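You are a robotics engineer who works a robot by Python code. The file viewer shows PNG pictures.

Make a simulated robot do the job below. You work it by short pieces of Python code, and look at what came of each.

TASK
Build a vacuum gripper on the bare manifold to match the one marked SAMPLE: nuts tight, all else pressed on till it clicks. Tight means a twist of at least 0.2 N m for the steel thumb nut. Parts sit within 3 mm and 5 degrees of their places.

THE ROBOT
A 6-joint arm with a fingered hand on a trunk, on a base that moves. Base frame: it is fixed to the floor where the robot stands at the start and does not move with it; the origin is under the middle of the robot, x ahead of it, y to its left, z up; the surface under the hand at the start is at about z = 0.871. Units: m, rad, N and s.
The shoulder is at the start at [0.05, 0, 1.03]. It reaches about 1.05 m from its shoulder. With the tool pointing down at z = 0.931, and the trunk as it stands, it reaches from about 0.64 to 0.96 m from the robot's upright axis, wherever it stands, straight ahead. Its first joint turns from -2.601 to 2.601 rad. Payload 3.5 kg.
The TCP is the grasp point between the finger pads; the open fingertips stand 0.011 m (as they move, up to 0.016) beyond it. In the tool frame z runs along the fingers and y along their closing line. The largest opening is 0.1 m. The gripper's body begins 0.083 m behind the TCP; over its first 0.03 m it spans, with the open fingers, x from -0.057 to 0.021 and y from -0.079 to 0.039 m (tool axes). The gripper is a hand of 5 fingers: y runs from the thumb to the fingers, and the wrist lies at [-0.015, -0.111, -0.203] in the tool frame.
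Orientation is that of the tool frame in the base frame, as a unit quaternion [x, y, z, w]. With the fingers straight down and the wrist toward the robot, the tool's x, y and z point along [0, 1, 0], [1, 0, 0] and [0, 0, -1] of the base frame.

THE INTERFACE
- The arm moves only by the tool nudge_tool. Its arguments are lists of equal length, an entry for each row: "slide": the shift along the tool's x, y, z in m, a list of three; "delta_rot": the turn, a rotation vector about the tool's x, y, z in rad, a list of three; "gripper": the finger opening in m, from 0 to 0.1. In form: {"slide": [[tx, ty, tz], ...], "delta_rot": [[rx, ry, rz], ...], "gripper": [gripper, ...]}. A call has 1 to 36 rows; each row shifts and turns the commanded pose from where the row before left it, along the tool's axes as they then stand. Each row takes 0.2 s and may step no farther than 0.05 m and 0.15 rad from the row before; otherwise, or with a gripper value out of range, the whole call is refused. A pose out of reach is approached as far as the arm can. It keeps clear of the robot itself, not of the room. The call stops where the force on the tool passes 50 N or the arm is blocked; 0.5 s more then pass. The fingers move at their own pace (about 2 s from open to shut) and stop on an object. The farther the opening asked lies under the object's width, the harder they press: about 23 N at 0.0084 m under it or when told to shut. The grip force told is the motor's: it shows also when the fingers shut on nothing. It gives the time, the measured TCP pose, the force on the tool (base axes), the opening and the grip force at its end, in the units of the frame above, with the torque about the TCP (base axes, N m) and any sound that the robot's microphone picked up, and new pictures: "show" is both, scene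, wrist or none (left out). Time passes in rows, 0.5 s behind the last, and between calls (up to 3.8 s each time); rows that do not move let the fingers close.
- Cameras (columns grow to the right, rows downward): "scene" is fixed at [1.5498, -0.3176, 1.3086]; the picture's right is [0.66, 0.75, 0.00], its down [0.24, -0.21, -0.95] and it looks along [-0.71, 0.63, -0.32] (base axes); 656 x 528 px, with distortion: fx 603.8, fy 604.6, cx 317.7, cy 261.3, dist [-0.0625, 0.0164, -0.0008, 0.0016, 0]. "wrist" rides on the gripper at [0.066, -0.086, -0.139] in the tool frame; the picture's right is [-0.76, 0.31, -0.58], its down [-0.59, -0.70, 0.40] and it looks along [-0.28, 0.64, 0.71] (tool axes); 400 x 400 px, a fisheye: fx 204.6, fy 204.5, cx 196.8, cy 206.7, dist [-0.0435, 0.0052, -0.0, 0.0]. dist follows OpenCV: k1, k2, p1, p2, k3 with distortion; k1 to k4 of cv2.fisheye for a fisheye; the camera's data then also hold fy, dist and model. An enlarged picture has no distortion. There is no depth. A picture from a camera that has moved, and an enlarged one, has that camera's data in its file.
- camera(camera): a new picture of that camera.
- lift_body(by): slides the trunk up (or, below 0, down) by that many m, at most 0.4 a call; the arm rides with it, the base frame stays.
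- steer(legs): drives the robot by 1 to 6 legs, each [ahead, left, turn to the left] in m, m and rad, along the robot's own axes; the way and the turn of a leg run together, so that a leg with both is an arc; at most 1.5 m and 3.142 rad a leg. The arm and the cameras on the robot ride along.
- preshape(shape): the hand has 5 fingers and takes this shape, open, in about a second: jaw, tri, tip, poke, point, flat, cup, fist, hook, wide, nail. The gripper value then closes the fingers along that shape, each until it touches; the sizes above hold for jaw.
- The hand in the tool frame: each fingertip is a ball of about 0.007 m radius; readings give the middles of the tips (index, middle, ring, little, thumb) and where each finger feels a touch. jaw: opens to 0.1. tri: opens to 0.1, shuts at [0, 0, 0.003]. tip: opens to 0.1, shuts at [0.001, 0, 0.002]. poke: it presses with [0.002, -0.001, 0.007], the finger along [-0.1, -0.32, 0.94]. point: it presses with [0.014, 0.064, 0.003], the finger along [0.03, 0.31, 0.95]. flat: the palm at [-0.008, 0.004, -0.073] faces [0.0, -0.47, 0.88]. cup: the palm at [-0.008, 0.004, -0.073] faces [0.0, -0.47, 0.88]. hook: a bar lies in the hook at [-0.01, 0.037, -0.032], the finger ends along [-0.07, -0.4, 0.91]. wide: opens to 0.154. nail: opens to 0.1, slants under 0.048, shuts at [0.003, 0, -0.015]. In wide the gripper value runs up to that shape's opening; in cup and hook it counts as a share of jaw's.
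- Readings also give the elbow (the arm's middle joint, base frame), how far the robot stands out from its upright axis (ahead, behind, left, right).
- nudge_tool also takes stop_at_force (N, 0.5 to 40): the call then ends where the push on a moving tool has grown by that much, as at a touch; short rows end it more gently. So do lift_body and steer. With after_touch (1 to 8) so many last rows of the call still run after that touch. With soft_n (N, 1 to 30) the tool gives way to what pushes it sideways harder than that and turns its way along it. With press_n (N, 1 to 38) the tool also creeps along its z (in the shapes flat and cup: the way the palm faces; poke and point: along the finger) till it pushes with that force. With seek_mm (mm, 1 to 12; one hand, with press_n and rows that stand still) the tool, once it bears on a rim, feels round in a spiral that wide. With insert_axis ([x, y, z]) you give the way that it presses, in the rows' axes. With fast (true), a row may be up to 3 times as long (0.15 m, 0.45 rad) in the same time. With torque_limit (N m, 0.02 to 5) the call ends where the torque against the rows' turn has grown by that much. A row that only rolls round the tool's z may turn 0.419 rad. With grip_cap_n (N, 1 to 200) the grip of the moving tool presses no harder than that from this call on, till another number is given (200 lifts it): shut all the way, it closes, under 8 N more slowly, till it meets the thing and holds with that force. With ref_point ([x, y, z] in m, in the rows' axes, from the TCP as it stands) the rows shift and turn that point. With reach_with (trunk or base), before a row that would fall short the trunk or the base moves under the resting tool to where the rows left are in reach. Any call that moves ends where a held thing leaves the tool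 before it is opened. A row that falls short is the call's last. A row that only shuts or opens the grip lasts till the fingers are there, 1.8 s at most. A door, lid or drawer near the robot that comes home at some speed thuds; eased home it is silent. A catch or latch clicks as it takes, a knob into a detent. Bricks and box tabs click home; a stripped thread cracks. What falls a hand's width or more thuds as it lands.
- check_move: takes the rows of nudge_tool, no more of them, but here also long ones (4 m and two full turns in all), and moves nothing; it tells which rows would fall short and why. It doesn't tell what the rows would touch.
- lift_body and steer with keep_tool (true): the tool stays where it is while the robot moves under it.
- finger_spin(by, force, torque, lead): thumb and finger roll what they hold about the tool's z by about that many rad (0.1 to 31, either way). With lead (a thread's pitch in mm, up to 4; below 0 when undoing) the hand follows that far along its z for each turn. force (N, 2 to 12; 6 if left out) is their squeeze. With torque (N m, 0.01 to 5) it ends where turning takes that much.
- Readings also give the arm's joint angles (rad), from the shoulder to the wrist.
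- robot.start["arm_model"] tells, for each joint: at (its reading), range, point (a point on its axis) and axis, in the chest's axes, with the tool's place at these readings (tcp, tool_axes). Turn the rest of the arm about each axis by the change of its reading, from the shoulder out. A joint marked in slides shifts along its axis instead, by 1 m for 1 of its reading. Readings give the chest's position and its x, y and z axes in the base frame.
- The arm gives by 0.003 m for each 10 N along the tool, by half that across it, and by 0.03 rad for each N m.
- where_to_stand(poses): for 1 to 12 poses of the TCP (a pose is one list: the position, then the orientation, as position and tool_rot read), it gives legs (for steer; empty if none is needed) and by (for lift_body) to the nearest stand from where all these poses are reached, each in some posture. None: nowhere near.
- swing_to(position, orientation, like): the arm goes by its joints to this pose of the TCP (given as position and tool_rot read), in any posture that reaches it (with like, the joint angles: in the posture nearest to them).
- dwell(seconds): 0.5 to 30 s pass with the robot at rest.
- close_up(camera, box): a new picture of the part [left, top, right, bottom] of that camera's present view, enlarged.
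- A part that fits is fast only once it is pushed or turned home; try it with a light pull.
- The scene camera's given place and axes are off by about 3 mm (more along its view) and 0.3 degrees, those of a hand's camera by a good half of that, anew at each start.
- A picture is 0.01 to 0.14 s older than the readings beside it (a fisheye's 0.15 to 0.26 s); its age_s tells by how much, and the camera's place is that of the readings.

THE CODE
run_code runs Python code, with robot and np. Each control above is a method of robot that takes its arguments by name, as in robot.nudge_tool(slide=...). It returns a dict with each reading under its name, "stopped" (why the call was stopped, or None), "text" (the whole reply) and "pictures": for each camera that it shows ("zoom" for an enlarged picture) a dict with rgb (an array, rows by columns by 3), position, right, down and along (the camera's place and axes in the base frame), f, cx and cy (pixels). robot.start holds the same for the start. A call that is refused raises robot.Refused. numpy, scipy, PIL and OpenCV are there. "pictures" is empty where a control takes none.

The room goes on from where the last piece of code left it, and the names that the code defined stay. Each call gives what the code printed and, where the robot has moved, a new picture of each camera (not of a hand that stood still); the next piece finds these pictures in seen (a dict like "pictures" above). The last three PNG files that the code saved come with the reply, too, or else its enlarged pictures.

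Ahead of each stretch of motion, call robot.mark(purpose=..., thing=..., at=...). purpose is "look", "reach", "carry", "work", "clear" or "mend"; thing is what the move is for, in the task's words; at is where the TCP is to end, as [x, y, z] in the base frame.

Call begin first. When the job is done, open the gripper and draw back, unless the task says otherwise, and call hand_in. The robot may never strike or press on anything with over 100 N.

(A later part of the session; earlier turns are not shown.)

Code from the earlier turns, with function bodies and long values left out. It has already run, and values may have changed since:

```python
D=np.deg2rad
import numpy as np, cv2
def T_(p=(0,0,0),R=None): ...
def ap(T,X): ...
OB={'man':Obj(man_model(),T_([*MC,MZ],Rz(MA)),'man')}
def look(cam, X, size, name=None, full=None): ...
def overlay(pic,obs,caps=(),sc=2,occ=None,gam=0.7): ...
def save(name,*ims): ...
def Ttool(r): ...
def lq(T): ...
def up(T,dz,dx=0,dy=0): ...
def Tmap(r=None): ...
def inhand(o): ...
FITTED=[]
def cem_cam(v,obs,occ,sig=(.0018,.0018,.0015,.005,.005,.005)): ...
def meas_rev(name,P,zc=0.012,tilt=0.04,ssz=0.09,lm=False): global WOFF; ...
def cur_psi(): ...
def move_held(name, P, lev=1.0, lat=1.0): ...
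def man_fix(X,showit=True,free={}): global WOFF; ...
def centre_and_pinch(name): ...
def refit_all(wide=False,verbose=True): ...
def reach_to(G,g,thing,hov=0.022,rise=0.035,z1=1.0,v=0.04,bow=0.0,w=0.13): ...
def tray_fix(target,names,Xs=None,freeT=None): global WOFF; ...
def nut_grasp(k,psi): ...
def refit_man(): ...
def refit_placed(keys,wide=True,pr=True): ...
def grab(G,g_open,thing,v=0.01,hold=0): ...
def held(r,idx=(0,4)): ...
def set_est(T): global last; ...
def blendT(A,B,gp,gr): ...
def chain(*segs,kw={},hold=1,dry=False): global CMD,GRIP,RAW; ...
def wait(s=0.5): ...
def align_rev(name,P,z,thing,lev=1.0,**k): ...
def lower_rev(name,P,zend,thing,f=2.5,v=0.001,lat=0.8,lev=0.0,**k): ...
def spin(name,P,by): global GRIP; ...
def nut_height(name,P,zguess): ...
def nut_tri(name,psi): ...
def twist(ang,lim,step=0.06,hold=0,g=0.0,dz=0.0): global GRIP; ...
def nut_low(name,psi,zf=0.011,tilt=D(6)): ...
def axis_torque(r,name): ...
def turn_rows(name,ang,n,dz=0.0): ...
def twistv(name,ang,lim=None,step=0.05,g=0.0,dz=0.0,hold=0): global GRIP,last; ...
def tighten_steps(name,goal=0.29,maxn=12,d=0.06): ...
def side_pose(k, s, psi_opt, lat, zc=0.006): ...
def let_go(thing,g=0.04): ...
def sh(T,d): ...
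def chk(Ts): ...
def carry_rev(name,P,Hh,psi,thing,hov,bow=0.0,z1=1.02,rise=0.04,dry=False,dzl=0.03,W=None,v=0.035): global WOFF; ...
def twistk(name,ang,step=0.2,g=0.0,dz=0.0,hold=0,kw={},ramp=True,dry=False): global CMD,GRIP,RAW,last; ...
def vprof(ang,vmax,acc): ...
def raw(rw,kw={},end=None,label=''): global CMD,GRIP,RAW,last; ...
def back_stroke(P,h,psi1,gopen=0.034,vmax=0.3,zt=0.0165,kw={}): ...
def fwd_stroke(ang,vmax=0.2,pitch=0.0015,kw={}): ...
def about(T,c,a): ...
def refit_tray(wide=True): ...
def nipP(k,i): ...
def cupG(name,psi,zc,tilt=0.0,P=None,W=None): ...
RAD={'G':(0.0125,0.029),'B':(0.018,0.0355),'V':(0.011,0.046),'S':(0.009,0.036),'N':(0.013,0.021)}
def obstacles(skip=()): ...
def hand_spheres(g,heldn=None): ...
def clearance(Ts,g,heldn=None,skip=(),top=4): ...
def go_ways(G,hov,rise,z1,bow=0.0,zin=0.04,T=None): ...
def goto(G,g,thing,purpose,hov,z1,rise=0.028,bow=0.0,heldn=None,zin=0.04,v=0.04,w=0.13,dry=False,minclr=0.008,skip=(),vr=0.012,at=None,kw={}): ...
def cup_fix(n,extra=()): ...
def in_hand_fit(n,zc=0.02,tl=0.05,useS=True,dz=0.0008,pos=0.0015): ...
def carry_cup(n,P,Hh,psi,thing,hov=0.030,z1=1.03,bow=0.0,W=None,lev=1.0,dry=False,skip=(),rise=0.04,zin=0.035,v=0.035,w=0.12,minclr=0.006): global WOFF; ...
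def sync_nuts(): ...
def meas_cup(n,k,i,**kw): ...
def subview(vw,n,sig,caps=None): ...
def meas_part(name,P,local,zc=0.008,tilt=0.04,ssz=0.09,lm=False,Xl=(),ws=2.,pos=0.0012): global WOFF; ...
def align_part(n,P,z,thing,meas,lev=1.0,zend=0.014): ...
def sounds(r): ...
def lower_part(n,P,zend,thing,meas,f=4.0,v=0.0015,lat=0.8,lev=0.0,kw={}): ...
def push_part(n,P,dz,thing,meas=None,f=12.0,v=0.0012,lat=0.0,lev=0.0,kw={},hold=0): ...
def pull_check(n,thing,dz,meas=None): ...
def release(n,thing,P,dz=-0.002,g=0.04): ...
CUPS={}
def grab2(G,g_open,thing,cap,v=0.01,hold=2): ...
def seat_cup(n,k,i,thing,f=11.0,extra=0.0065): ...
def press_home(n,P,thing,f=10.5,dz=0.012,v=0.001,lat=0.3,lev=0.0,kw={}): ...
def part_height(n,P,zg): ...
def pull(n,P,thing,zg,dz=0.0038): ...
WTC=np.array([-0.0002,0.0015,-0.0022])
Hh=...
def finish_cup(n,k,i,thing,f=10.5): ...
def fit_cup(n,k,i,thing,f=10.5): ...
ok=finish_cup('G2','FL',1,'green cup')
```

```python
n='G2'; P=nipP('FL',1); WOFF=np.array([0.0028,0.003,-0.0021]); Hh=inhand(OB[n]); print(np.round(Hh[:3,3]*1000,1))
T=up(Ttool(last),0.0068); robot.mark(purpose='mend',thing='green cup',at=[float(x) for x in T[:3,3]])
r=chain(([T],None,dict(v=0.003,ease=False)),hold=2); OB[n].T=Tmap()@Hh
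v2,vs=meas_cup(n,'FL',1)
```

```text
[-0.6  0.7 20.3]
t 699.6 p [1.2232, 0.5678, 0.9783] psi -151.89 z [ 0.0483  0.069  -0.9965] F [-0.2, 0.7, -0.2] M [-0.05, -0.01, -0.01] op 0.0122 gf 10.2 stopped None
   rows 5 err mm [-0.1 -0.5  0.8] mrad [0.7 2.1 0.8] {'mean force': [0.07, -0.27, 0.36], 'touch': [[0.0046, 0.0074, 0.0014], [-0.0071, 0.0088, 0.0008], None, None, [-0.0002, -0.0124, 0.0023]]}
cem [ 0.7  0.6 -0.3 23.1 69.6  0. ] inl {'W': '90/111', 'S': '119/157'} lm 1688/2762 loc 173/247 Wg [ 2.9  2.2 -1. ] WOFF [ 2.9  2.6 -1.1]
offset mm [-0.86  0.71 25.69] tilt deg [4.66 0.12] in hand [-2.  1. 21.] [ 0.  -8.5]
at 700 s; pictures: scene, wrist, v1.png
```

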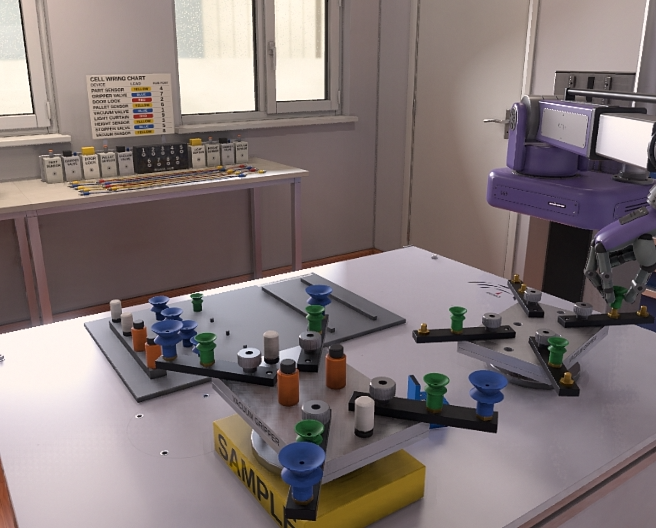

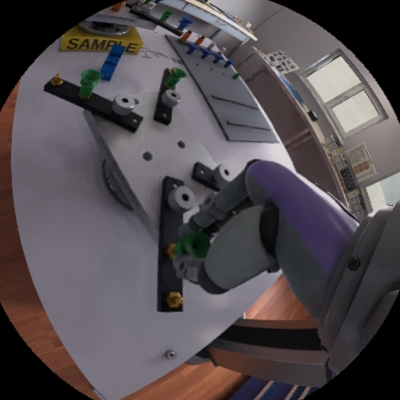

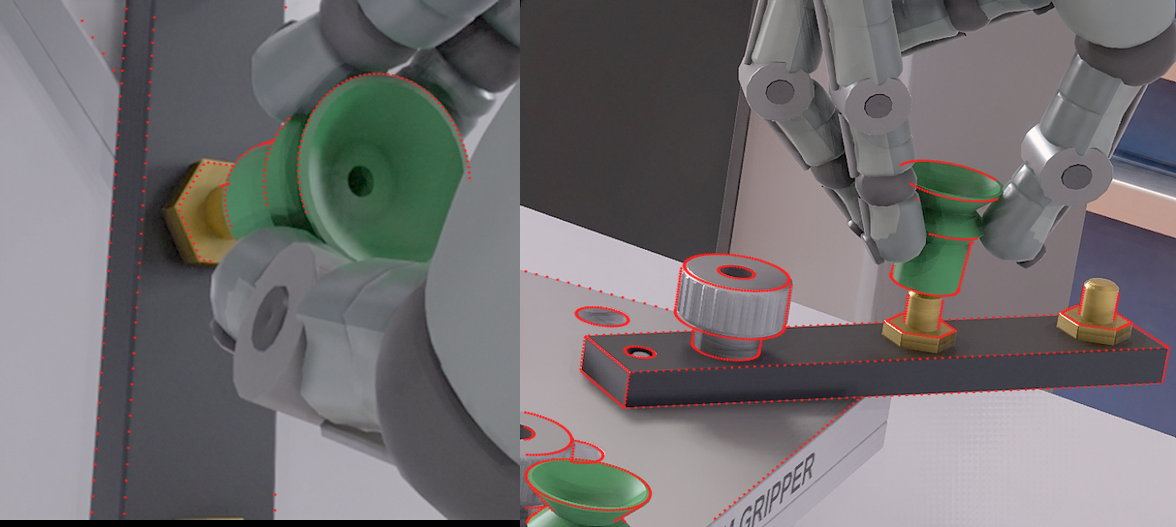

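```python
lower_part(n,P,0.0165,'green cup',lambda:meas_cup(n,'FL',1,pos=0.0015),f=5.0,v=0.0015,lat=0.8,lev=0.85)
z=OB[n].T[2,3]-P[2]
if z<0.0205:
    r=press_home(n,P,'green cup',f=11.5,kw=dict(grip_cap_n=14)); z=part_height(n,P,0.014)
```

```text
t 701.5 p [1.2227, 0.5669, 0.9707] psi -151.78 z [ 0.1197  0.0679 -0.9905] F [-0.6, 0.0, -0.1] M [-0.01, 0.01, 0.01] op 0.0122 gf 10.0 stopped None
   rows 8 err mm [ 0.2 -0.7  2.2] mrad [-2.1 -1.  -1.2] {'touch': [[0.0047, 0.0068, 0.0009], [-0.0079, 0.0088, 0.0009], None, None, [-0.0006, -0.012, 0.0021]]}
[0.0076, 0.0105, 0.0034] [-0.0076, 0.0132, 0.0033] [-0.0001, -0.0168, 0.0029]
cem [ -0.2   0.7  -0.3 -51.    1.1  -0. ] inl {'W': '73/109', 'S': '122/159'} lm 1489/2557 loc 135/228 Wg [3.3 2.8 0.4] WOFF [ 3.   3.4 -0.4]
offset mm [-0.19  0.39 17.21] tilt deg [0.62 3.07] in hand [-1.8  1.4 21.5] [-2.7 -9.9]
t 704.4 p [1.2233, 0.5681, 0.9601] psi -151.62 z [ 0.1185  0.0664 -0.9907] F [2.3, -3.5, 7.9] M [0.02, 0.03, 0.0] op 0.0114 gf 13.9 stopped None
   rows 13 err mm [0.7 0.8 3.1] mrad [-3.4  0.2  1.7] {'touch': [[0.0045, 0.0059, -0.0033], [-0.0069, 0.006, 0.0028], None, None, [0.0008, -0.0122, -0.0027]], 'heard': 'snap'}
[0.0078, 0.0081, 0.0017] [-0.0088, 0.0106, 0.0029] [0.0001, -0.0156, 0.0017] HEARD snap
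offset [ 0.23 -0.15 14.31] tilt [-0.4  0.8] [[192, 135]]
at 704 s; pictures: scene, wrist, v1.png
```

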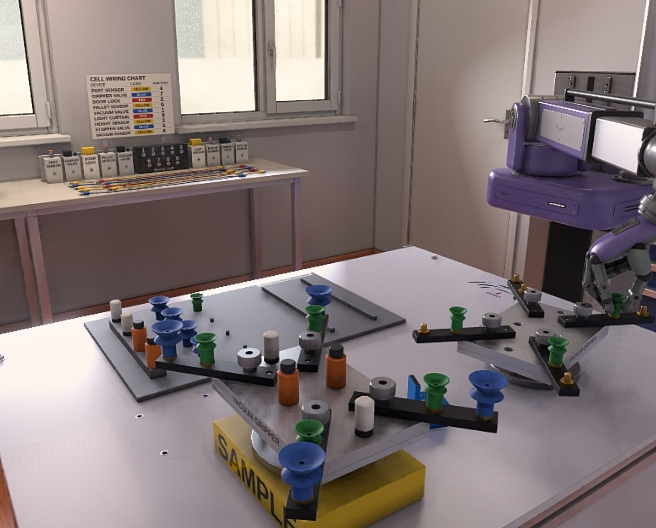

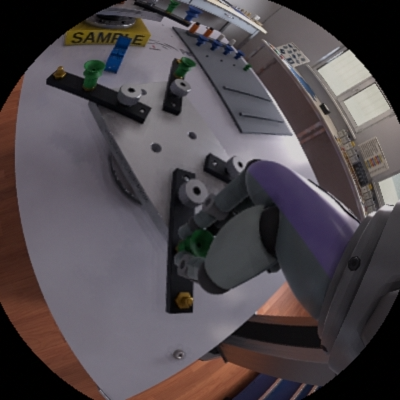

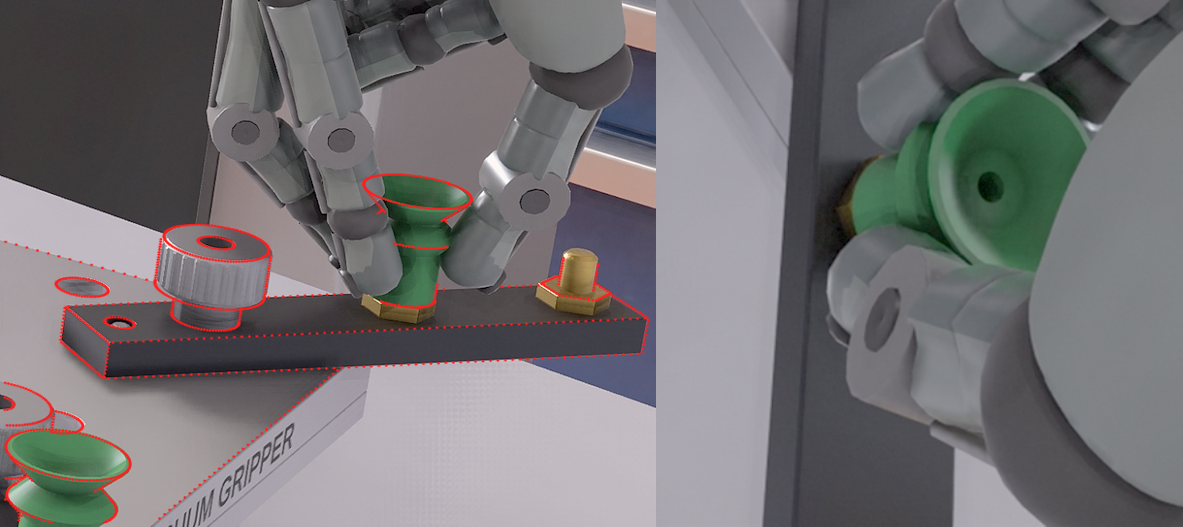

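```python
def unload(thing):
    T=Ttool(last); F=np.array(last['ft_force'])
    if np.linalg.norm(F)<2.5 or last['stopped']: return
    G=T.copy(); G[:3,3]=RAW[:3,3]+[0,0,0.0003]; robot.mark(purpose='work',thing=thing,at=[float(x) for x in G[:3,3]])
    return chain(([G],None,dict(v=0.002,ease=False)),hold=0)
def pull(n,P,thing,zg,f=3.0,dz=0.006,v=0.0005):
    unload(thing); F0=last['ft_force'][2]; T=Ttool(last); G=up(T,dz); robot.mark(purpose='work',thing=thing,at=[float(x) for x in up(T,0.001)[:3,3]])
    r=chain(([G],None,dict(v=v,ease=False)),hold=0,kw=dict(stop_at_force=float(f+max(0,min(F0,3))*0.7))); z=part_height(n,P,zg)
    ok=bool(r['stopped']) and z<zg+0.0009 and not r.get('heard'); print('pull ok' if ok else 'PULL FAILED','F0',F0,'z',round(z*1000,2),r.get('heard')); return ok
ok=pull(n,P,'green cup',0.014)
```

```text
t 705.0 p [1.2235, 0.5682, 0.9604] psi -151.62 z [ 0.1185  0.0664 -0.9907] F [0.5, -3.9, 1.1] M [0.01, 0.04, 0.03] op 0.0112 gf 13.5 stopped None
   rows 2 err mm [0.2 0.1 0. ] mrad [-3.4  0.2  1.7] {'touch': [[0.005, 0.0075, -0.0037], [-0.0077, 0.0064, 0.0029], None, None, [-0.0005, -0.0124, -0.0014]]}
t 706.8 p [1.2236, 0.5679, 0.9606] psi -151.63 z [ 0.1168  0.0674 -0.9909] F [1.7, -3.0, -1.0] M [0.04, 0.07, -0.01] op 0.0111 gf 13.7 stopped stopped in row 6: the force on the tool changed by as much as was asked; the commanded pose now lies on the row's line, as far along as the tool got
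   rows 13 err mm [ 0.3 -0.2 -5.8] mrad [-2.4  1.9  1.9] {'touch': [[0.0048, 0.0069, -0.0042], [-0.0083, 0.0067, 0.004], None, None, [-0.0014, -0.0115, -0.0023]]}
offset [ 0.11 -0.16 14.33] tilt [-0.2  0.9] [[155, 133]]
pull ok F0 1.1 z 14.33 None
at 707 s; pictures: scene, wrist, v1.png
```

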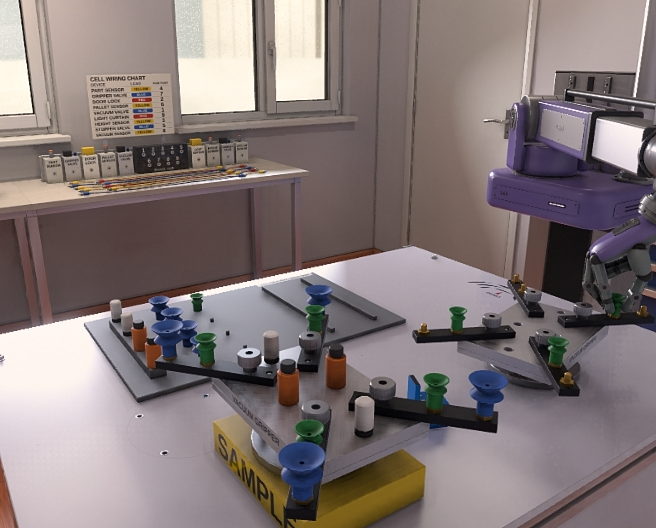

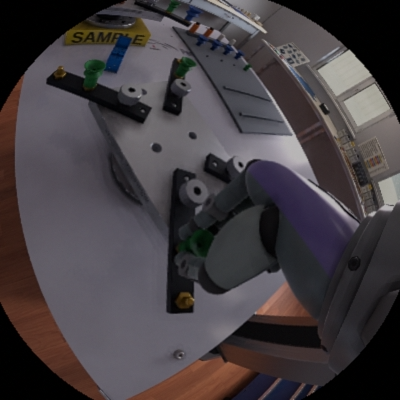

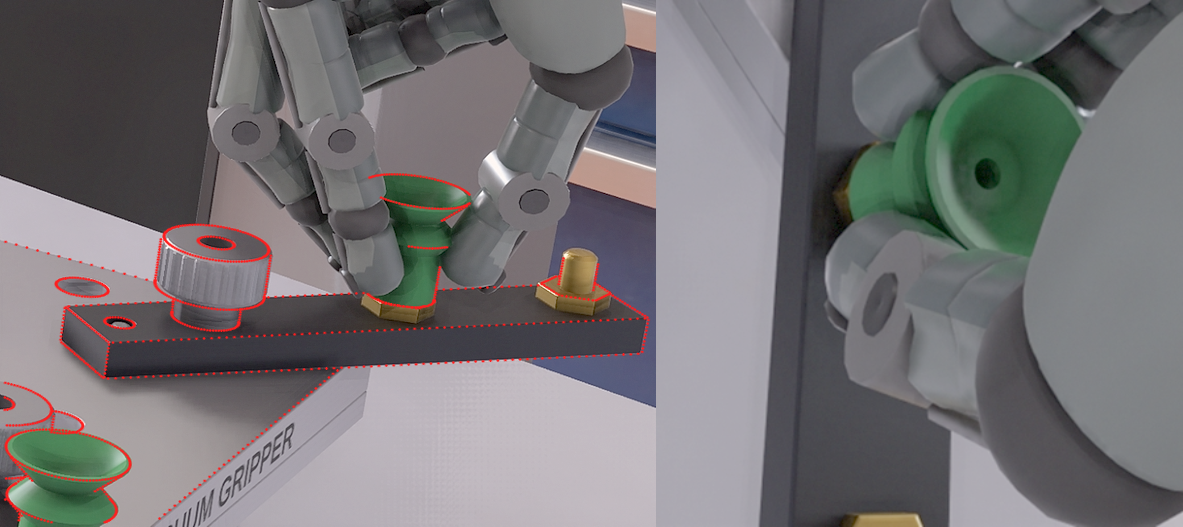

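```python
def pull_steps(n,P,thing,zg,goal=4.6,d0=0.0022,d=0.0008,maxn=5):
    unload(thing); T=Ttool(last); robot.mark(purpose='work',thing=thing,at=[float(x) for x in up(T,0.002)[:3,3]]); G=T; fz=0; hd=None
    for i in range(maxn):
        G=up(G,d0 if i==0 else d); set_est(up(G,-(d0 if i==0 else d)))
        r=chain(([G],None,dict(v=0.0012,ease=False,minrows=1)),hold=2); set_est(G); fz=r['mean force'][2]; hd=r.get('heard')
        if fz<-goal or hd: break
    z=part_height(n,P,zg); ok=fz<-0.75*goal and z<zg+0.0009 and not hd; print('pull ok' if ok else 'PULL FAILED',fz,'z',round(z*1000,2),hd); return ok
ok=pull_steps(n,P,'green cup',0.014,d0=0.0015)
```

```text
t 707.6 p [1.2251, 0.5673, 0.961] psi -151.63 z [ 0.1168  0.0674 -0.9909] F [1.5, -5.3, -4.8] M [0.03, 0.04, 0.0] op 0.0111 gf 13.9 stopped None
   rows 4 err mm [ 1.5 -0.6 -1.1] mrad [-1.7  1.4  1.3] {'mean force': [2.04, -5.47, -4.84], 'touch': [[0.0048, 0.0074, -0.0038], [-0.0071, 0.0072, 0.0043], None, None, [-0.0016, -0.0132, -0.002]]}
offset [ 0.07 -0.01 14.3 ] tilt [0.  1.1] [[154, 139]]
pull ok -4.84 z 14.3 None
at 708 s; pictures: scene, wrist, v1.png
```

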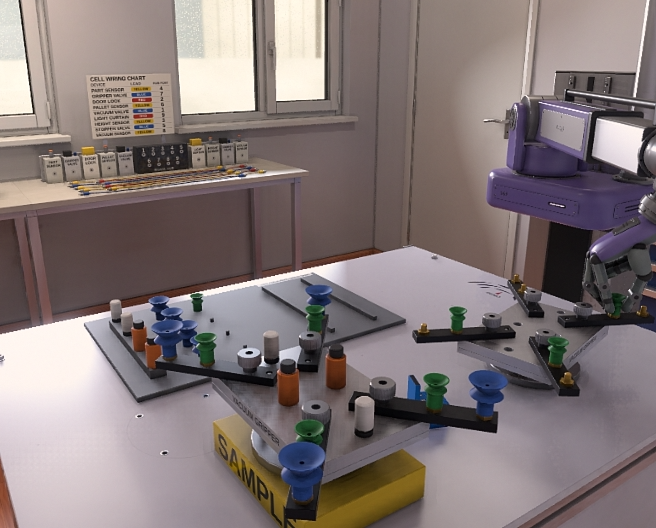

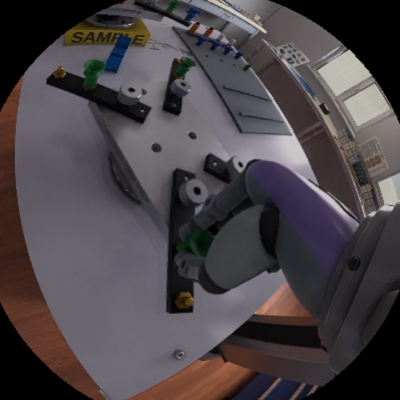

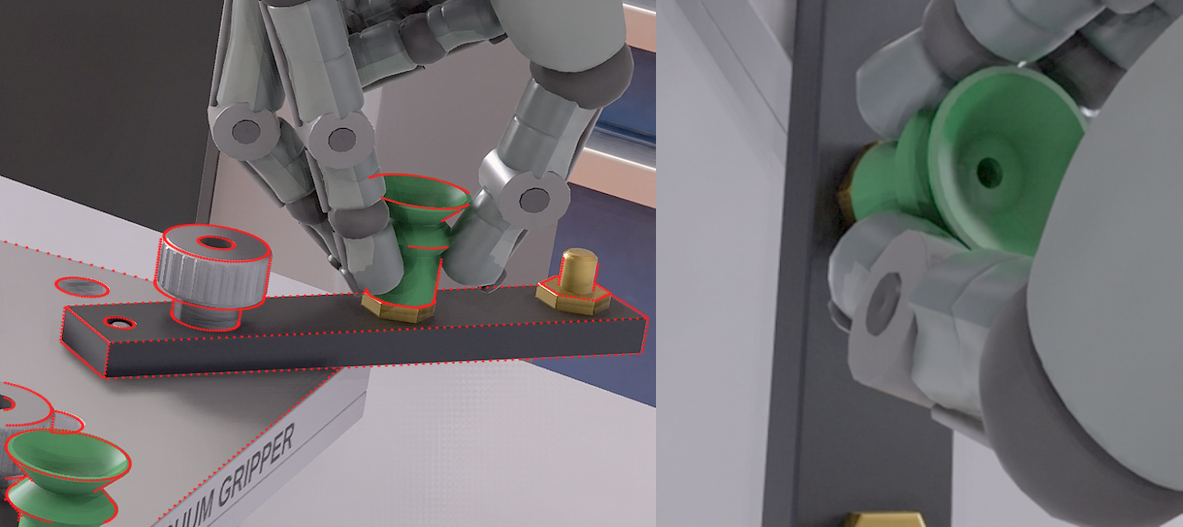

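```python
WOFF=np.array([0.0028,0.003,-0.0018]); OB['G2'].T=T_(P+[0,0,0.014]); FITTED.append('G2') if 'G2' not in FITTED else None
T=Ttool(last); print(np.round(inhand(OB['G2'])[:3,3]*1000,1))
def rim_clear(T,g,n):
    y=g/2+0.007; Q=ap(T,[[0.009,y,0.004],[-0.009,y,0.004],[0,-y,0.003]])+WOFF; return np.round((np.hypot(*(Q[:,:2]-OB[n].T[:2,3]).T)-0.007-RAD[n[0]][0])*1000,1)
for g in (0.030,0.033,0.036):
    Tq=up(T,-0.0012); print(g,rim_clear(Tq,g,'G2'),clearance([Tq],g,skip=('G2',('FL',1)),top=3))
```

```text
[-1.7  1.5 16.3]
0.03 [5.  3.7 2. ] [('N1', np.float64(0.2), 0), ('FL', np.float64(2.1), 0), ('plate', np.float64(12.1), 0)]
0.033 [6.3 5.1 3.5] [('N1', np.float64(-1.0), 0), ('FL', np.float64(1.9), 0), ('plate', np.float64(11.9), 0)]
0.036 [7.7 6.5 5. ] [('N1', np.float64(-2.2), 0), ('FL', np.float64(1.7), 0), ('plate', np.float64(11.7), 0)]
at 708 s; pictures: none, as the robot has not moved
```

```python
T=Ttool(last); yh=T[:3,1].copy(); yh[2]=0; yh/=np.linalg.norm(yh); G=sh(T,-0.0012*yh+np.array([0,0,-0.0012]))
robot.mark(purpose='clear',thing='green cup',at=[float(x) for x in up(G,0.03)[:3,3]])
r=chain(([G],None,dict(minrows=1,ease=False)),([G],0.028,dict(minrows=1)),hold=0); set_est(CMD); CUPS['G2']=('FL',1)
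print(r.get('touch'),r['fingertips'])
r=chain(([up(G,0.012)],0.033,dict(v=0.004,ease=False,gspan=(0.3,1))),hold=0,kw=dict(stop_at_force=3))
print(r.get('touch'),r.get('heard'))
z=part_height('G2',P,0.014); OB['G2'].T=T_(P+[0,0,0.014])
if not r['stopped']:
    WOFF=WTC.copy(); G=cupG('G1',D(-108),0.0236)
    r=goto(G,0.04,'green cup','reach',0.022,1.015,bow=0.02,v=0.045)
    v=cup_fix('G1')
```

```text
t 709.5 p [1.2242, 0.5704, 0.9631] psi -151.78 z [ 0.1187  0.0662 -0.9907] F [0.1, -0.3, -0.1] M [-0.02, -0.02, -0.02] op 0.0298 gf 0.0 stopped None
   rows 2 err mm [-0.5  1.9  2.2] mrad [-2.5 -0.3 -1.5] {}
None [[0.0092, 0.0213, 0.0046], [-0.0081, 0.0213, 0.0025], [-0.0234, -0.0167, -0.0422], [-0.0328, -0.0155, -0.0493], [-0.0001, -0.0224, 0.0032]]
t 710.7 p [1.2249, 0.5702, 0.9743] psi -151.79 z [ 0.118   0.069  -0.9906] F [0.7, 0.0, 0.1] M [-0.01, -0.02, 0.0] op 0.0329 gf 0.0 stopped None
   rows 4 err mm [0.2 1.7 1.4] mrad [ 0.2  0.4 -1.4] {}
None None
offset [ 0.04 -0.04 14.29] tilt [-0.2  0.6] [[304, 258]]
rows 24 L 0.599..0.788 q6max 1.76 every row is in reach [('G1', 14.2, 17), ('B1', 16.4, 17), ('G2', 22.1, 0), ('N1', 25.7, 0)]
t 715.5 p [0.6451, 0.1931, 0.9249] psi -108.06 z [ 0.0029  0.0056 -1.    ] F [-0.4, -0.2, -0.2] M [0.02, -0.01, 0.01] op 0.04 gf 0.1 stopped None
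   rows 24 err mm [-1.2  2.5 -2.5] mrad [ 5.6 -2.9 -1. ] {'mean force': [0.11, -0.12, -0.09]}
cam [ 0.4 -0.5 -0.   4.8  3.7  0.9] {'G1': '183/208', 'B1': '162/252', 'B2': '226/316', 'B3': '211/312'} WOFF [-0.9  1.7 -2.3] target in hand [ 1.3  1.4 47.3]
at 716 s; pictures: scene, wrist, v1.png
```

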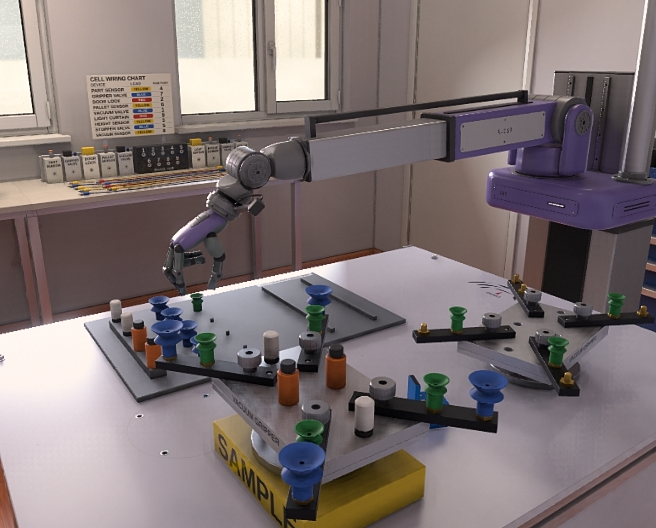

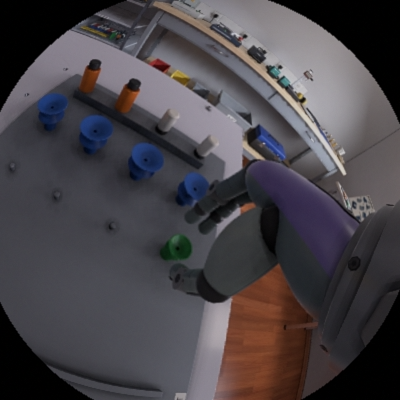

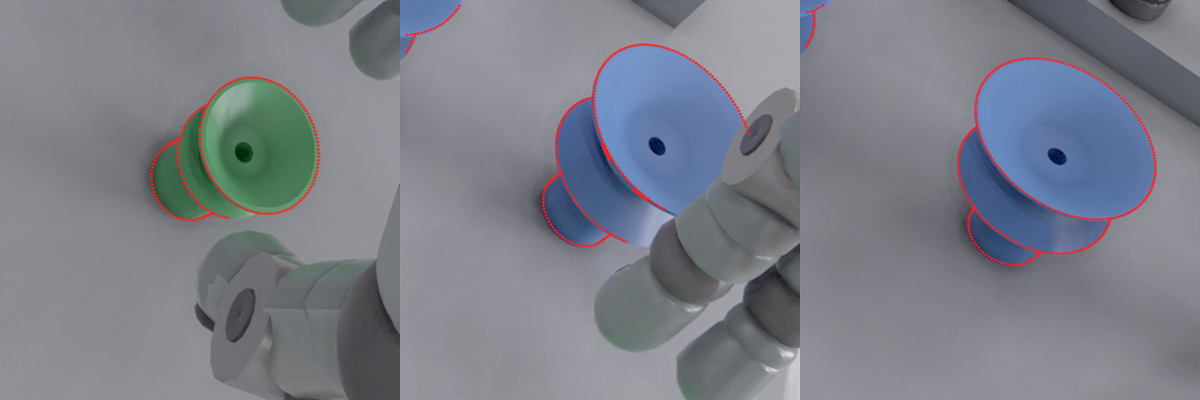

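```python
G=cupG('G1',D(-108),0.0240)
r=grab2(G,0.038,'green cup',10); print(held(r,(0,1,4)),r['fingertips'])
Hh=in_hand_fit('G1')
carry_cup('G1',nipP('NL',1),Hh,D(-148),'green cup',hov=0.029,z1=1.015,bow=0.0,skip=(('NL',1),),W=np.array([0.003,0.003,-0.0018]),lev=0.7,v=0.04,dry=True);
```

```text
t 718.6 p [0.6463, 0.1908, 0.906] psi -108.19 z [ 0.0046  0.0033 -1.    ] F [-0.8, 1.1, 0.4] M [0.01, -0.02, 0.02] op 0.018 gf 6.8 stopped None
   rows 8 err mm [-0.7  0.4  0.1] mrad [ 3.3 -4.6 -3.3] {'mean force': [-0.25, -0.11, 0.07], 'touch': [[0.005, 0.0106, 0.001], [-0.007, 0.0105, 0.0029], None, None, [-0.0003, -0.0115, 0.0019]]}
True [[0.0084, 0.014, 0.0038], [-0.0088, 0.0165, 0.0034], [-0.0232, -0.0174, -0.0467], [-0.0317, -0.0174, -0.056], [0.001, -0.0155, 0.0016]]
cem [ -1.3   0.7   0.7   7.3 -40.1   0. ] {'W': '80/104', 'S': '149/160'} in hand [-0.7 -0.4 26.3] [-1.6  0.7] world tilt [-1.8 -0.2] z 0.8774
rows 24 L 0.560..0.789 q6max 1.66 every row is in reach [('NL', 18.7, 16), ('plate', 29.8, 16), ('N4', 30.2, 16), ('NL2', 37.6, 16)]
at 719 s; pictures: scene, wrist, v1.png
```

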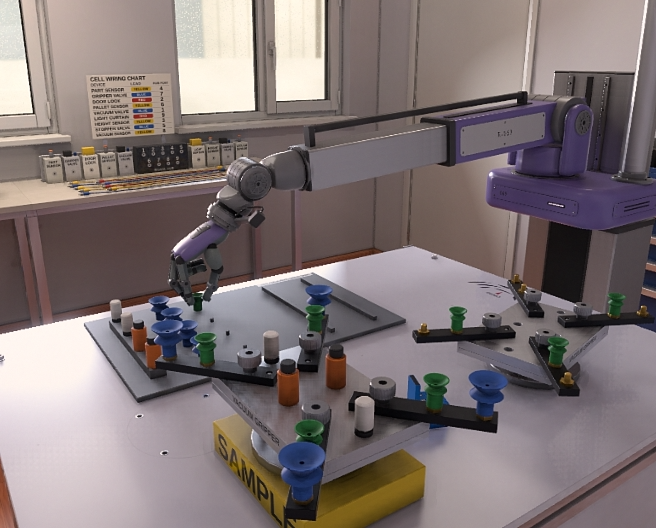

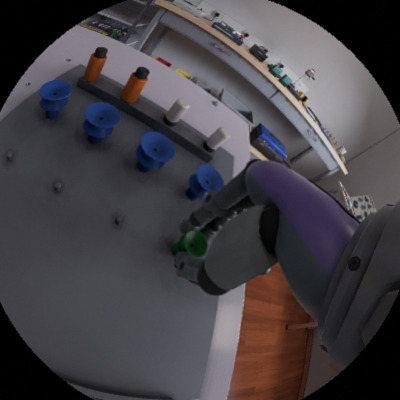

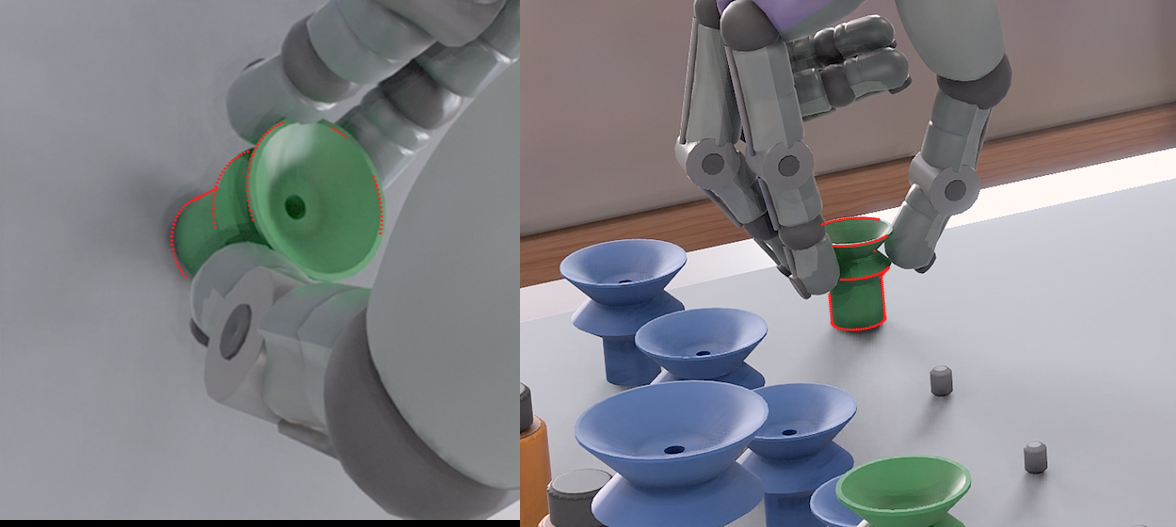

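```python
r=carry_cup('G1',nipP('NL',1),Hh,D(-148),'green cup',hov=0.029,z1=1.015,bow=0.0,skip=(('NL',1),),W=np.array([0.003,0.003,-0.0018]),lev=0.7,v=0.04)
print(held(last,(0,1,4)),last['fingertips'])
v2,vs=meas_cup('G1','NL',1)
```

```text
rows 24 L 0.560..0.789 q6max 1.66 every row is in reach [('NL', 18.7, 16), ('plate', 29.8, 16), ('N4', 30.2, 16), ('NL2', 37.6, 16)]
t 723.5 p [1.0749, 0.5588, 0.9884] psi -148.15 z [-0.013   0.0095 -0.9999] F [0.5, -0.5, -0.1] M [0.0, 0.01, -0.01] op 0.0178 gf 6.7 stopped None
   rows 24 err mm [-1.   0.8  1.4] mrad [-2.3 -4.2 -2.7] {'mean force': [-0.03, -0.1, -0.18], 'touch': [[0.0058, 0.0099, 0.0036], [-0.0062, 0.0116, 0.003], None, None, [0.0005, -0.0109, 0.0025]]}
True [[0.0081, 0.0132, 0.0032], [-0.0081, 0.015, 0.0035], [-0.0232, -0.0193, -0.0553], [-0.0319, -0.0166, -0.0631], [0.0005, -0.0172, 0.003]]
cem [  0.9   0.6   0.7 -10.7  42.2   0. ] inl {'W': '98/110', 'S': '139/172'} lm 1271/2104 loc 81/119 Wg [ 2.7  3.2 -1.3] WOFF [ 1.5  4.  -2.3]
offset mm [-1.99  1.3  29.84] tilt deg [2.24 1.83] in hand [-0.6 -0.3 25.6] [-1.4 -2.4]
at 724 s; pictures: scene, wrist, v1.png
```

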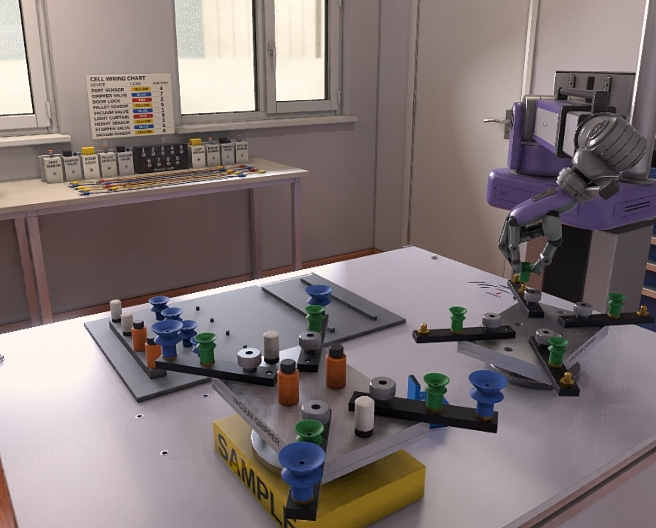

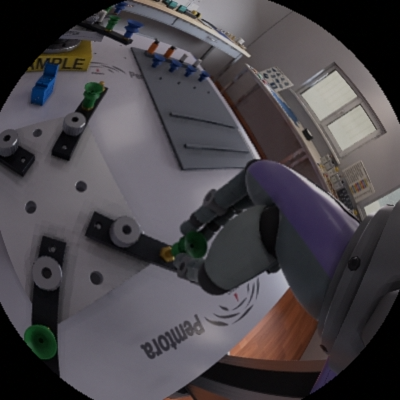

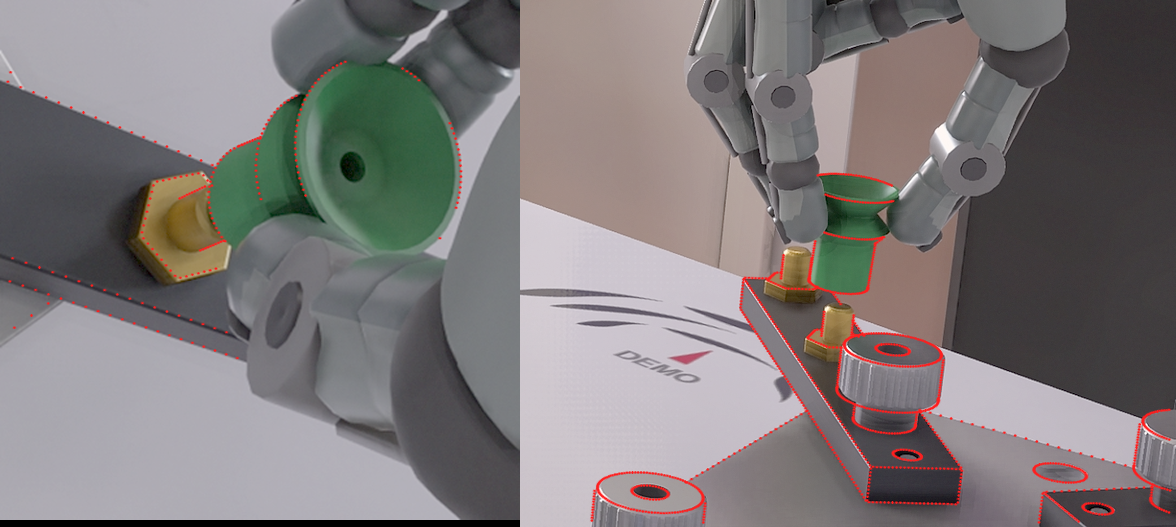

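```python
def finish_cup(n,k,i,thing,f=10.0,dz=0.0105,cap=12):
    P=nipP(k,i)
    lower_part(n,P,0.0165,thing,lambda:meas_cup(n,k,i,pos=0.0015),f=5.0,v=0.0015,lat=0.7,lev=0.5)
    z=OB[n].T[2,3]-P[2]
    if z>0.0205: print('not on the barb'); return False
    r=press_home(n,P,thing,f=f,dz=dz,kw=dict(grip_cap_n=cap)); z=part_height(n,P,0.014)
    if not r.get('heard') or z>0.0149: print('no snap'); return False
    return pull_steps(n,P,thing,0.014,d0=0.0016+0.0004*max(0,last['ft_force'][2] if last['stopped'] else 0))
ok=fit_cup('G1','NL',1,'green cup',f=10); print(ok)
```

```text
t 724.4 p [1.0772, 0.5569, 0.9831] psi -148.17 z [ 0.0177  0.0359 -0.9992] F [0.6, -0.2, -0.2] M [-0.01, 0.01, -0.03] op 0.0184 gf 6.8 stopped None
   rows 4 err mm [0.6 0.5 0.3] mrad [-0.9 -2.5 -2.4] {'mean force': [0.09, -0.19, -0.16], 'touch': [[0.0054, 0.0098, 0.0026], [-0.006, 0.0118, 0.003], None, None, [0.0, -0.0112, 0.0019]]}
[0.008, 0.0139, 0.0033] [-0.0081, 0.015, 0.0035] [0.0005, -0.0172, 0.003]
cem [  0.1  -0.    0.9   6.6 -11.7  -0. ] inl {'W': '104/114', 'S': '155/180'} lm 1219/1892 loc 55/77 Wg [ 2.9  2.6 -3.2] WOFF [ 1.5  3.8 -3.8]
offset mm [ 0.65 -0.44 24.43] tilt deg [-0.31  0.59] in hand [-0.1 -0.6 24.7] [-2.  -1.9]
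t 726.2 p [1.0782, 0.5575, 0.9739] psi -148.18 z [ 0.0089  0.0408 -0.9991] F [0.1, -0.5, 0.3] M [0.0, 0.01, 0.02] op 0.0184 gf 6.4 stopped None
   rows 7 err mm [ 1.8  0.8 -1.1] mrad [-1.   4.2 -1.6] {'touch': [[0.0051, 0.01, 0.0031], [-0.0071, 0.0112, 0.0033], None, None, [0.0001, -0.0116, 0.0015]]}
[0.008, 0.0139, 0.0033] [-0.0081, 0.015, 0.0035] [0.0005, -0.0172, 0.003]
cem [-0.3  0.1  0.  28.  24.1 -0. ] inl {'W': '104/109', 'S': '130/167'} lm 1214/1849 loc 39/57 Wg [ 2.7  2.6 -2.1] WOFF [ 2.   2.8 -2.9]
offset mm [ 0.37 -0.41 17.07] tilt deg [ 0.78 -0.8 ] in hand [-0.9 -0.2 24.8] [-0.6 -2.1]
t 728.6 p [1.0769, 0.5579, 0.9712] psi -148.18 z [ 0.0089  0.0408 -0.9991] F [-0.1, -1.3, 1.4] M [-0.04, 0.04, -0.01] op 0.019 gf 11.4 stopped stopped in row 10: the force on the tool changed by as much as was asked; the commanded pose now lies on the row's line, as far along as the tool got
   rows 11 err mm [0.2 0.9 7. ] mrad [-0.7  3.1 -1.2] {'touch': [[0.0059, 0.0093, 0.0034], [-0.006, 0.0096, 0.0019], None, None, [0.0001, -0.0112, 0.0022]], 'heard': 'snap'}
[0.0088, 0.0127, 0.0037] [-0.0088, 0.015, 0.0039] [0.0002, -0.0158, 0.0023] HEARD snap
offset [ 0.11 -0.04 14.25] tilt [0.  0.4] [[139, 122]]
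t 729.9 p [1.0784, 0.5574, 0.9713] psi -148.18 z [ 0.0099  0.0425 -0.999 ] F [-0.5, 0.3, -3.1] M [0.03, 0.02, -0.02] op 0.0173 gf 11.8 stopped None
   rows 4 err mm [ 1.5 -0.5 -2.1] mrad [ 1.2  1.2 -0.9] {'mean force': [-0.38, -0.36, -2.3], 'touch': [[0.0064, 0.0085, 0.0028], [-0.0072, 0.0106, 0.0033], None, None, [-0.0009, -0.011, 0.0025]]}
t 730.7 p [1.0787, 0.5573, 0.9717] psi -148.18 z [ 0.0072  0.0417 -0.9991] F [-0.1, 0.3, -5.6] M [-0.02, 0.04, 0.0] op 0.0173 gf 11.7 stopped None
   rows 3 err mm [ 1.8 -0.6 -2.5] mrad [ 0.5  3.9 -0.8] {'mean force': [-0.62, -0.07, -5.13], 'touch': [[0.0066, 0.0099, 0.0036], [-0.0077, 0.0104, 0.0025], None, None, [-0.001, -0.0108, 0.0019]]}
offset [-0.02  0.17 14.19] tilt [0.1 0.4] [[146, 130]]
pull ok -5.13 z 14.19 None
True
at 731 s; pictures: scene, wrist, v1.png
```

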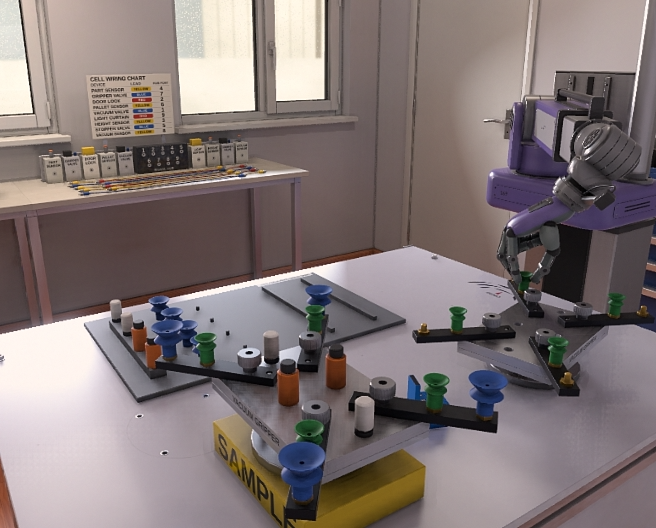

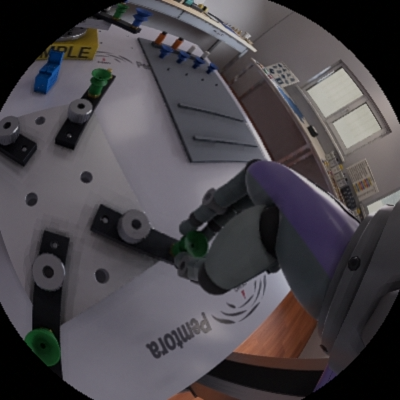

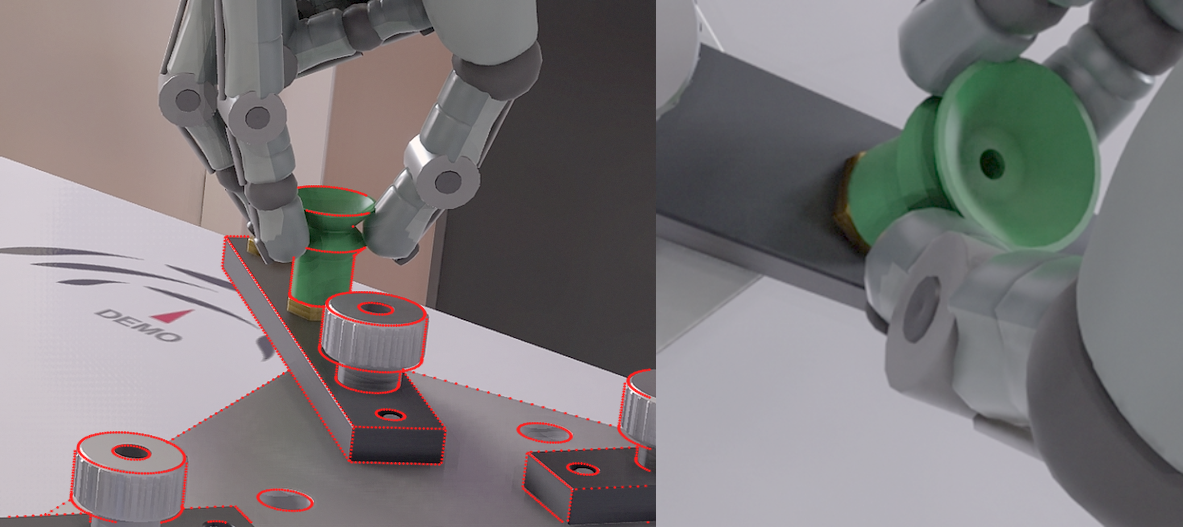

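```python
release('G1','green cup',nipP('NL',1)+[0,0,0.014],dz=-0.0025,g=0.038); CUPS['G1']=('NL',1)
refit_all()
WOFF=WTC.copy()
for n in ('B1','B2','B3'):
    for t in (14,15,16,17,18):
        best=min((lq(cupG(n,D(p),0.0255,D(t)))[0],p) for p in range(-120,-70,2)); G=cupG(n,D(best[1]),0.0255,D(t))
        print(n,t,np.round(best,4),chk([up(Ttool(last),0.05),up(G,0.08),G])[:60].replace('\n',' '))
print(last['trunk travel left (down, up)'],last['chest position'])
save('v1',overlay(look('scene',nipP('NL',1),0.09),[],sc=1,gam=.6))
```

```text
t 732.4 p [1.0789, 0.5575, 0.9708] psi -148.23 z [ 0.009   0.0408 -0.9991] F [-0.3, -1.0, 0.3] M [-0.01, -0.02, 0.01] op 0.0382 gf 0.1 stopped None
   rows 2 err mm [ 2.  -0.4 -0.9] mrad [-0.5  2.2 -1.8] {}
assembly shift mm [-0.03  0.35] turn deg 0.00 [1.1605 0.462  0.93  ]
B1 14 [   0.8168 -106.    ] every row is in reach fingertips at the last pose, as now be
B1 15 [   0.8142 -106.    ] every row is in reach fingertips at the last pose, as now be
B1 16 [   0.8116 -106.    ] every row is in reach fingertips at the last pose, as now be
B1 17 [   0.8092 -106.    ] every row is in reach fingertips at the last pose, as now be
B1 18 [   0.8068 -106.    ] every row is in reach fingertips at the last pose, as now be
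B2 14 [   0.8155 -102.    ] every row is in reach fingertips at the last pose, as now be
B2 15 [   0.8129 -102.    ] every row is in reach fingertips at the last pose, as now be
B2 16 [   0.8103 -102.    ] every row is in reach fingertips at the last pose, as now be
B2 17 [   0.8079 -102.    ] every row is in reach fingertips at the last pose, as now be
B2 18 [   0.8055 -102.    ] every row is in reach fingertips at the last pose, as now be
B3 14 [  0.8183 -98.    ] would fall short: row 3 (row 3: joint 3 at its end (1 is at 
B3 15 [  0.8157 -98.    ] every row is in reach fingertips at the last pose, as now be
B3 16 [  0.8132 -98.    ] every row is in reach fingertips at the last pose, as now be
B3 17 [  0.8107 -98.    ] every row is in reach fingertips at the last pose, as now be
B3 18 [  0.8083 -98.    ] every row is in reach fingertips at the last pose, as now be
[-0.676, 0.034] [0.8317, 1.1205, 1.1809]
at 732 s; pictures: scene, wrist, v1.png
```

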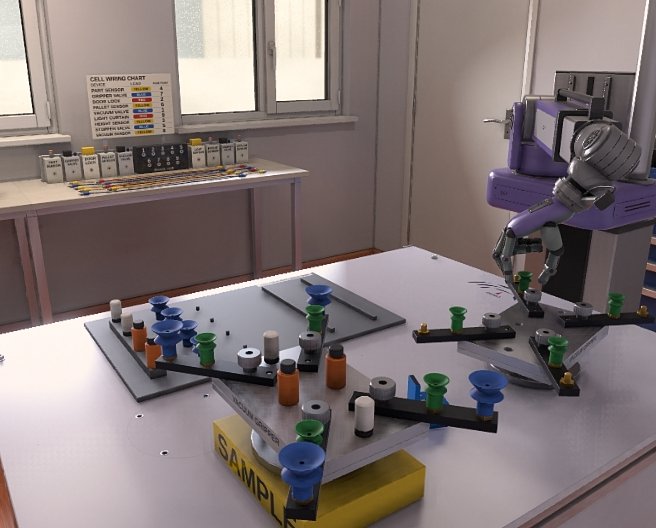

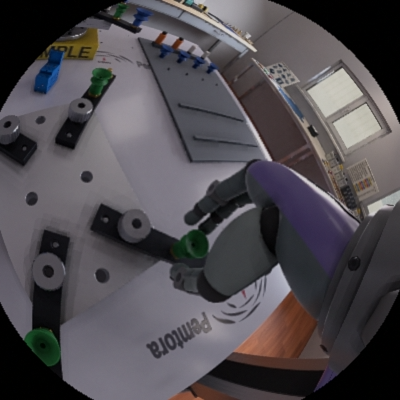

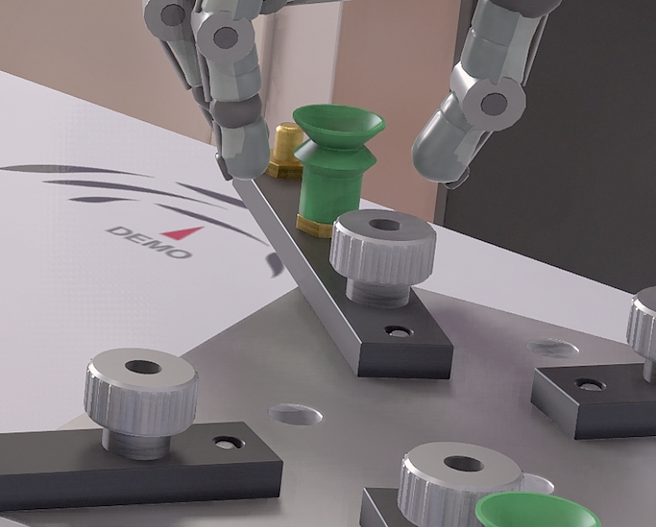

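```python
WOFF=WTC.copy(); TB=D(16.5); G=cupG('B2',D(-102),0.0255,TB)
r=goto(G,0.051,'blue cup','reach',0.026,1.005,bow=0.0,v=0.045)
v=tray_fix('B2',['B2','B1','B3','B4','S2','V1','S1','V2'])
print(np.round(ap(inhand(OB['B2']),[0,0,0.0255+0.026])*1000,1))
```

```text
rows 22 L 0.563..0.806 q6max 1.67 every row is in reach [('B2', 7.0, 15), ('G1', 16.6, 0), ('S2', 26.3, 15), ('NL1', 37.5, 0)]
Traceback (most recent call last):
  File "code182", line 2, in <module>
    r=goto(G,0.051,'blue cup','reach',0.026,1.005,bow=0.0,v=0.045)
  File "code150", line 11, in goto
    assert cl[0][1]>=minclr*1000,'too close'
           ^^^^^^^^^^^^^^^^^^^^^
AssertionError: too close
at 732 s; pictures: scene, wrist
```

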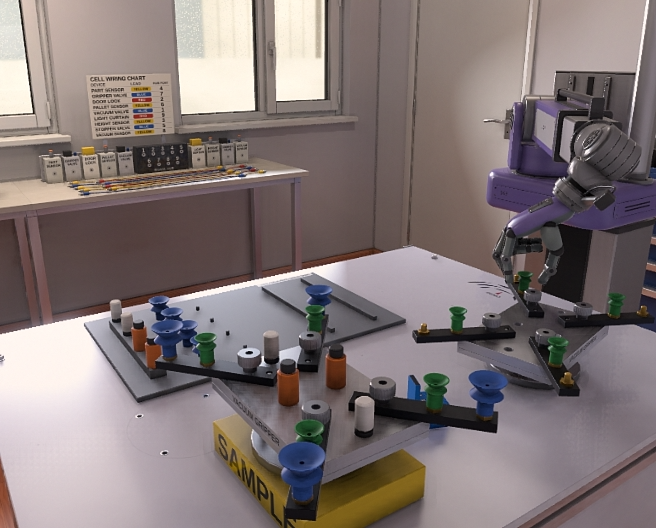

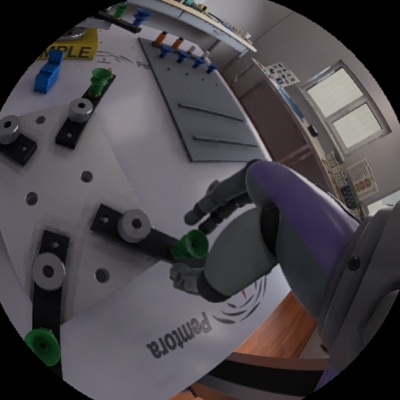

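```python
r=goto(G,0.051,'blue cup','reach',0.031,1.005,bow=0.0,v=0.045)
v=tray_fix('B2',['B2','B1','B3','B4','S2','V1','S1','V2'])
print(np.round(ap(inhand(OB['B2']),[0,0,0.0255+0.031])*1000,1))
```

```text
rows 21 L 0.563..0.805 q6max 1.67 every row is in reach [('B2', 9.8, 14), ('G1', 16.5, 0), ('S2', 27.7, 14), ('NL1', 37.3, 0)]
t 736.7 p [0.6992, 0.1124, 0.9354] psi -102.23 z [-0.0533 -0.2752 -0.9599] F [0.1, -0.3, 0.3] M [-0.04, -0.03, 0.01] op 0.0499 gf 0.1 stopped None
   rows 21 err mm [-0.1 -0.5 -3.3] mrad [ 2.6 -6.7 -2.3] {'mean force': [-0.04, -0.14, -0.62]}
cam [-0.5  1.1 -0.3  5.9  0.4  2.4] {'B2': '255/331', 'B3': '247/362', 'B4': '275/376', 'V1': '308/329', 'V2': '302/353', 'S2': '148/191', 'S1': '149/236'} WOFF [ 0.1  0.2 -2.2] target in hand [ -1.  -16.6  55.2]
[-0.9 -0.6  1. ]
at 737 s; pictures: scene, wrist, v1.png
```

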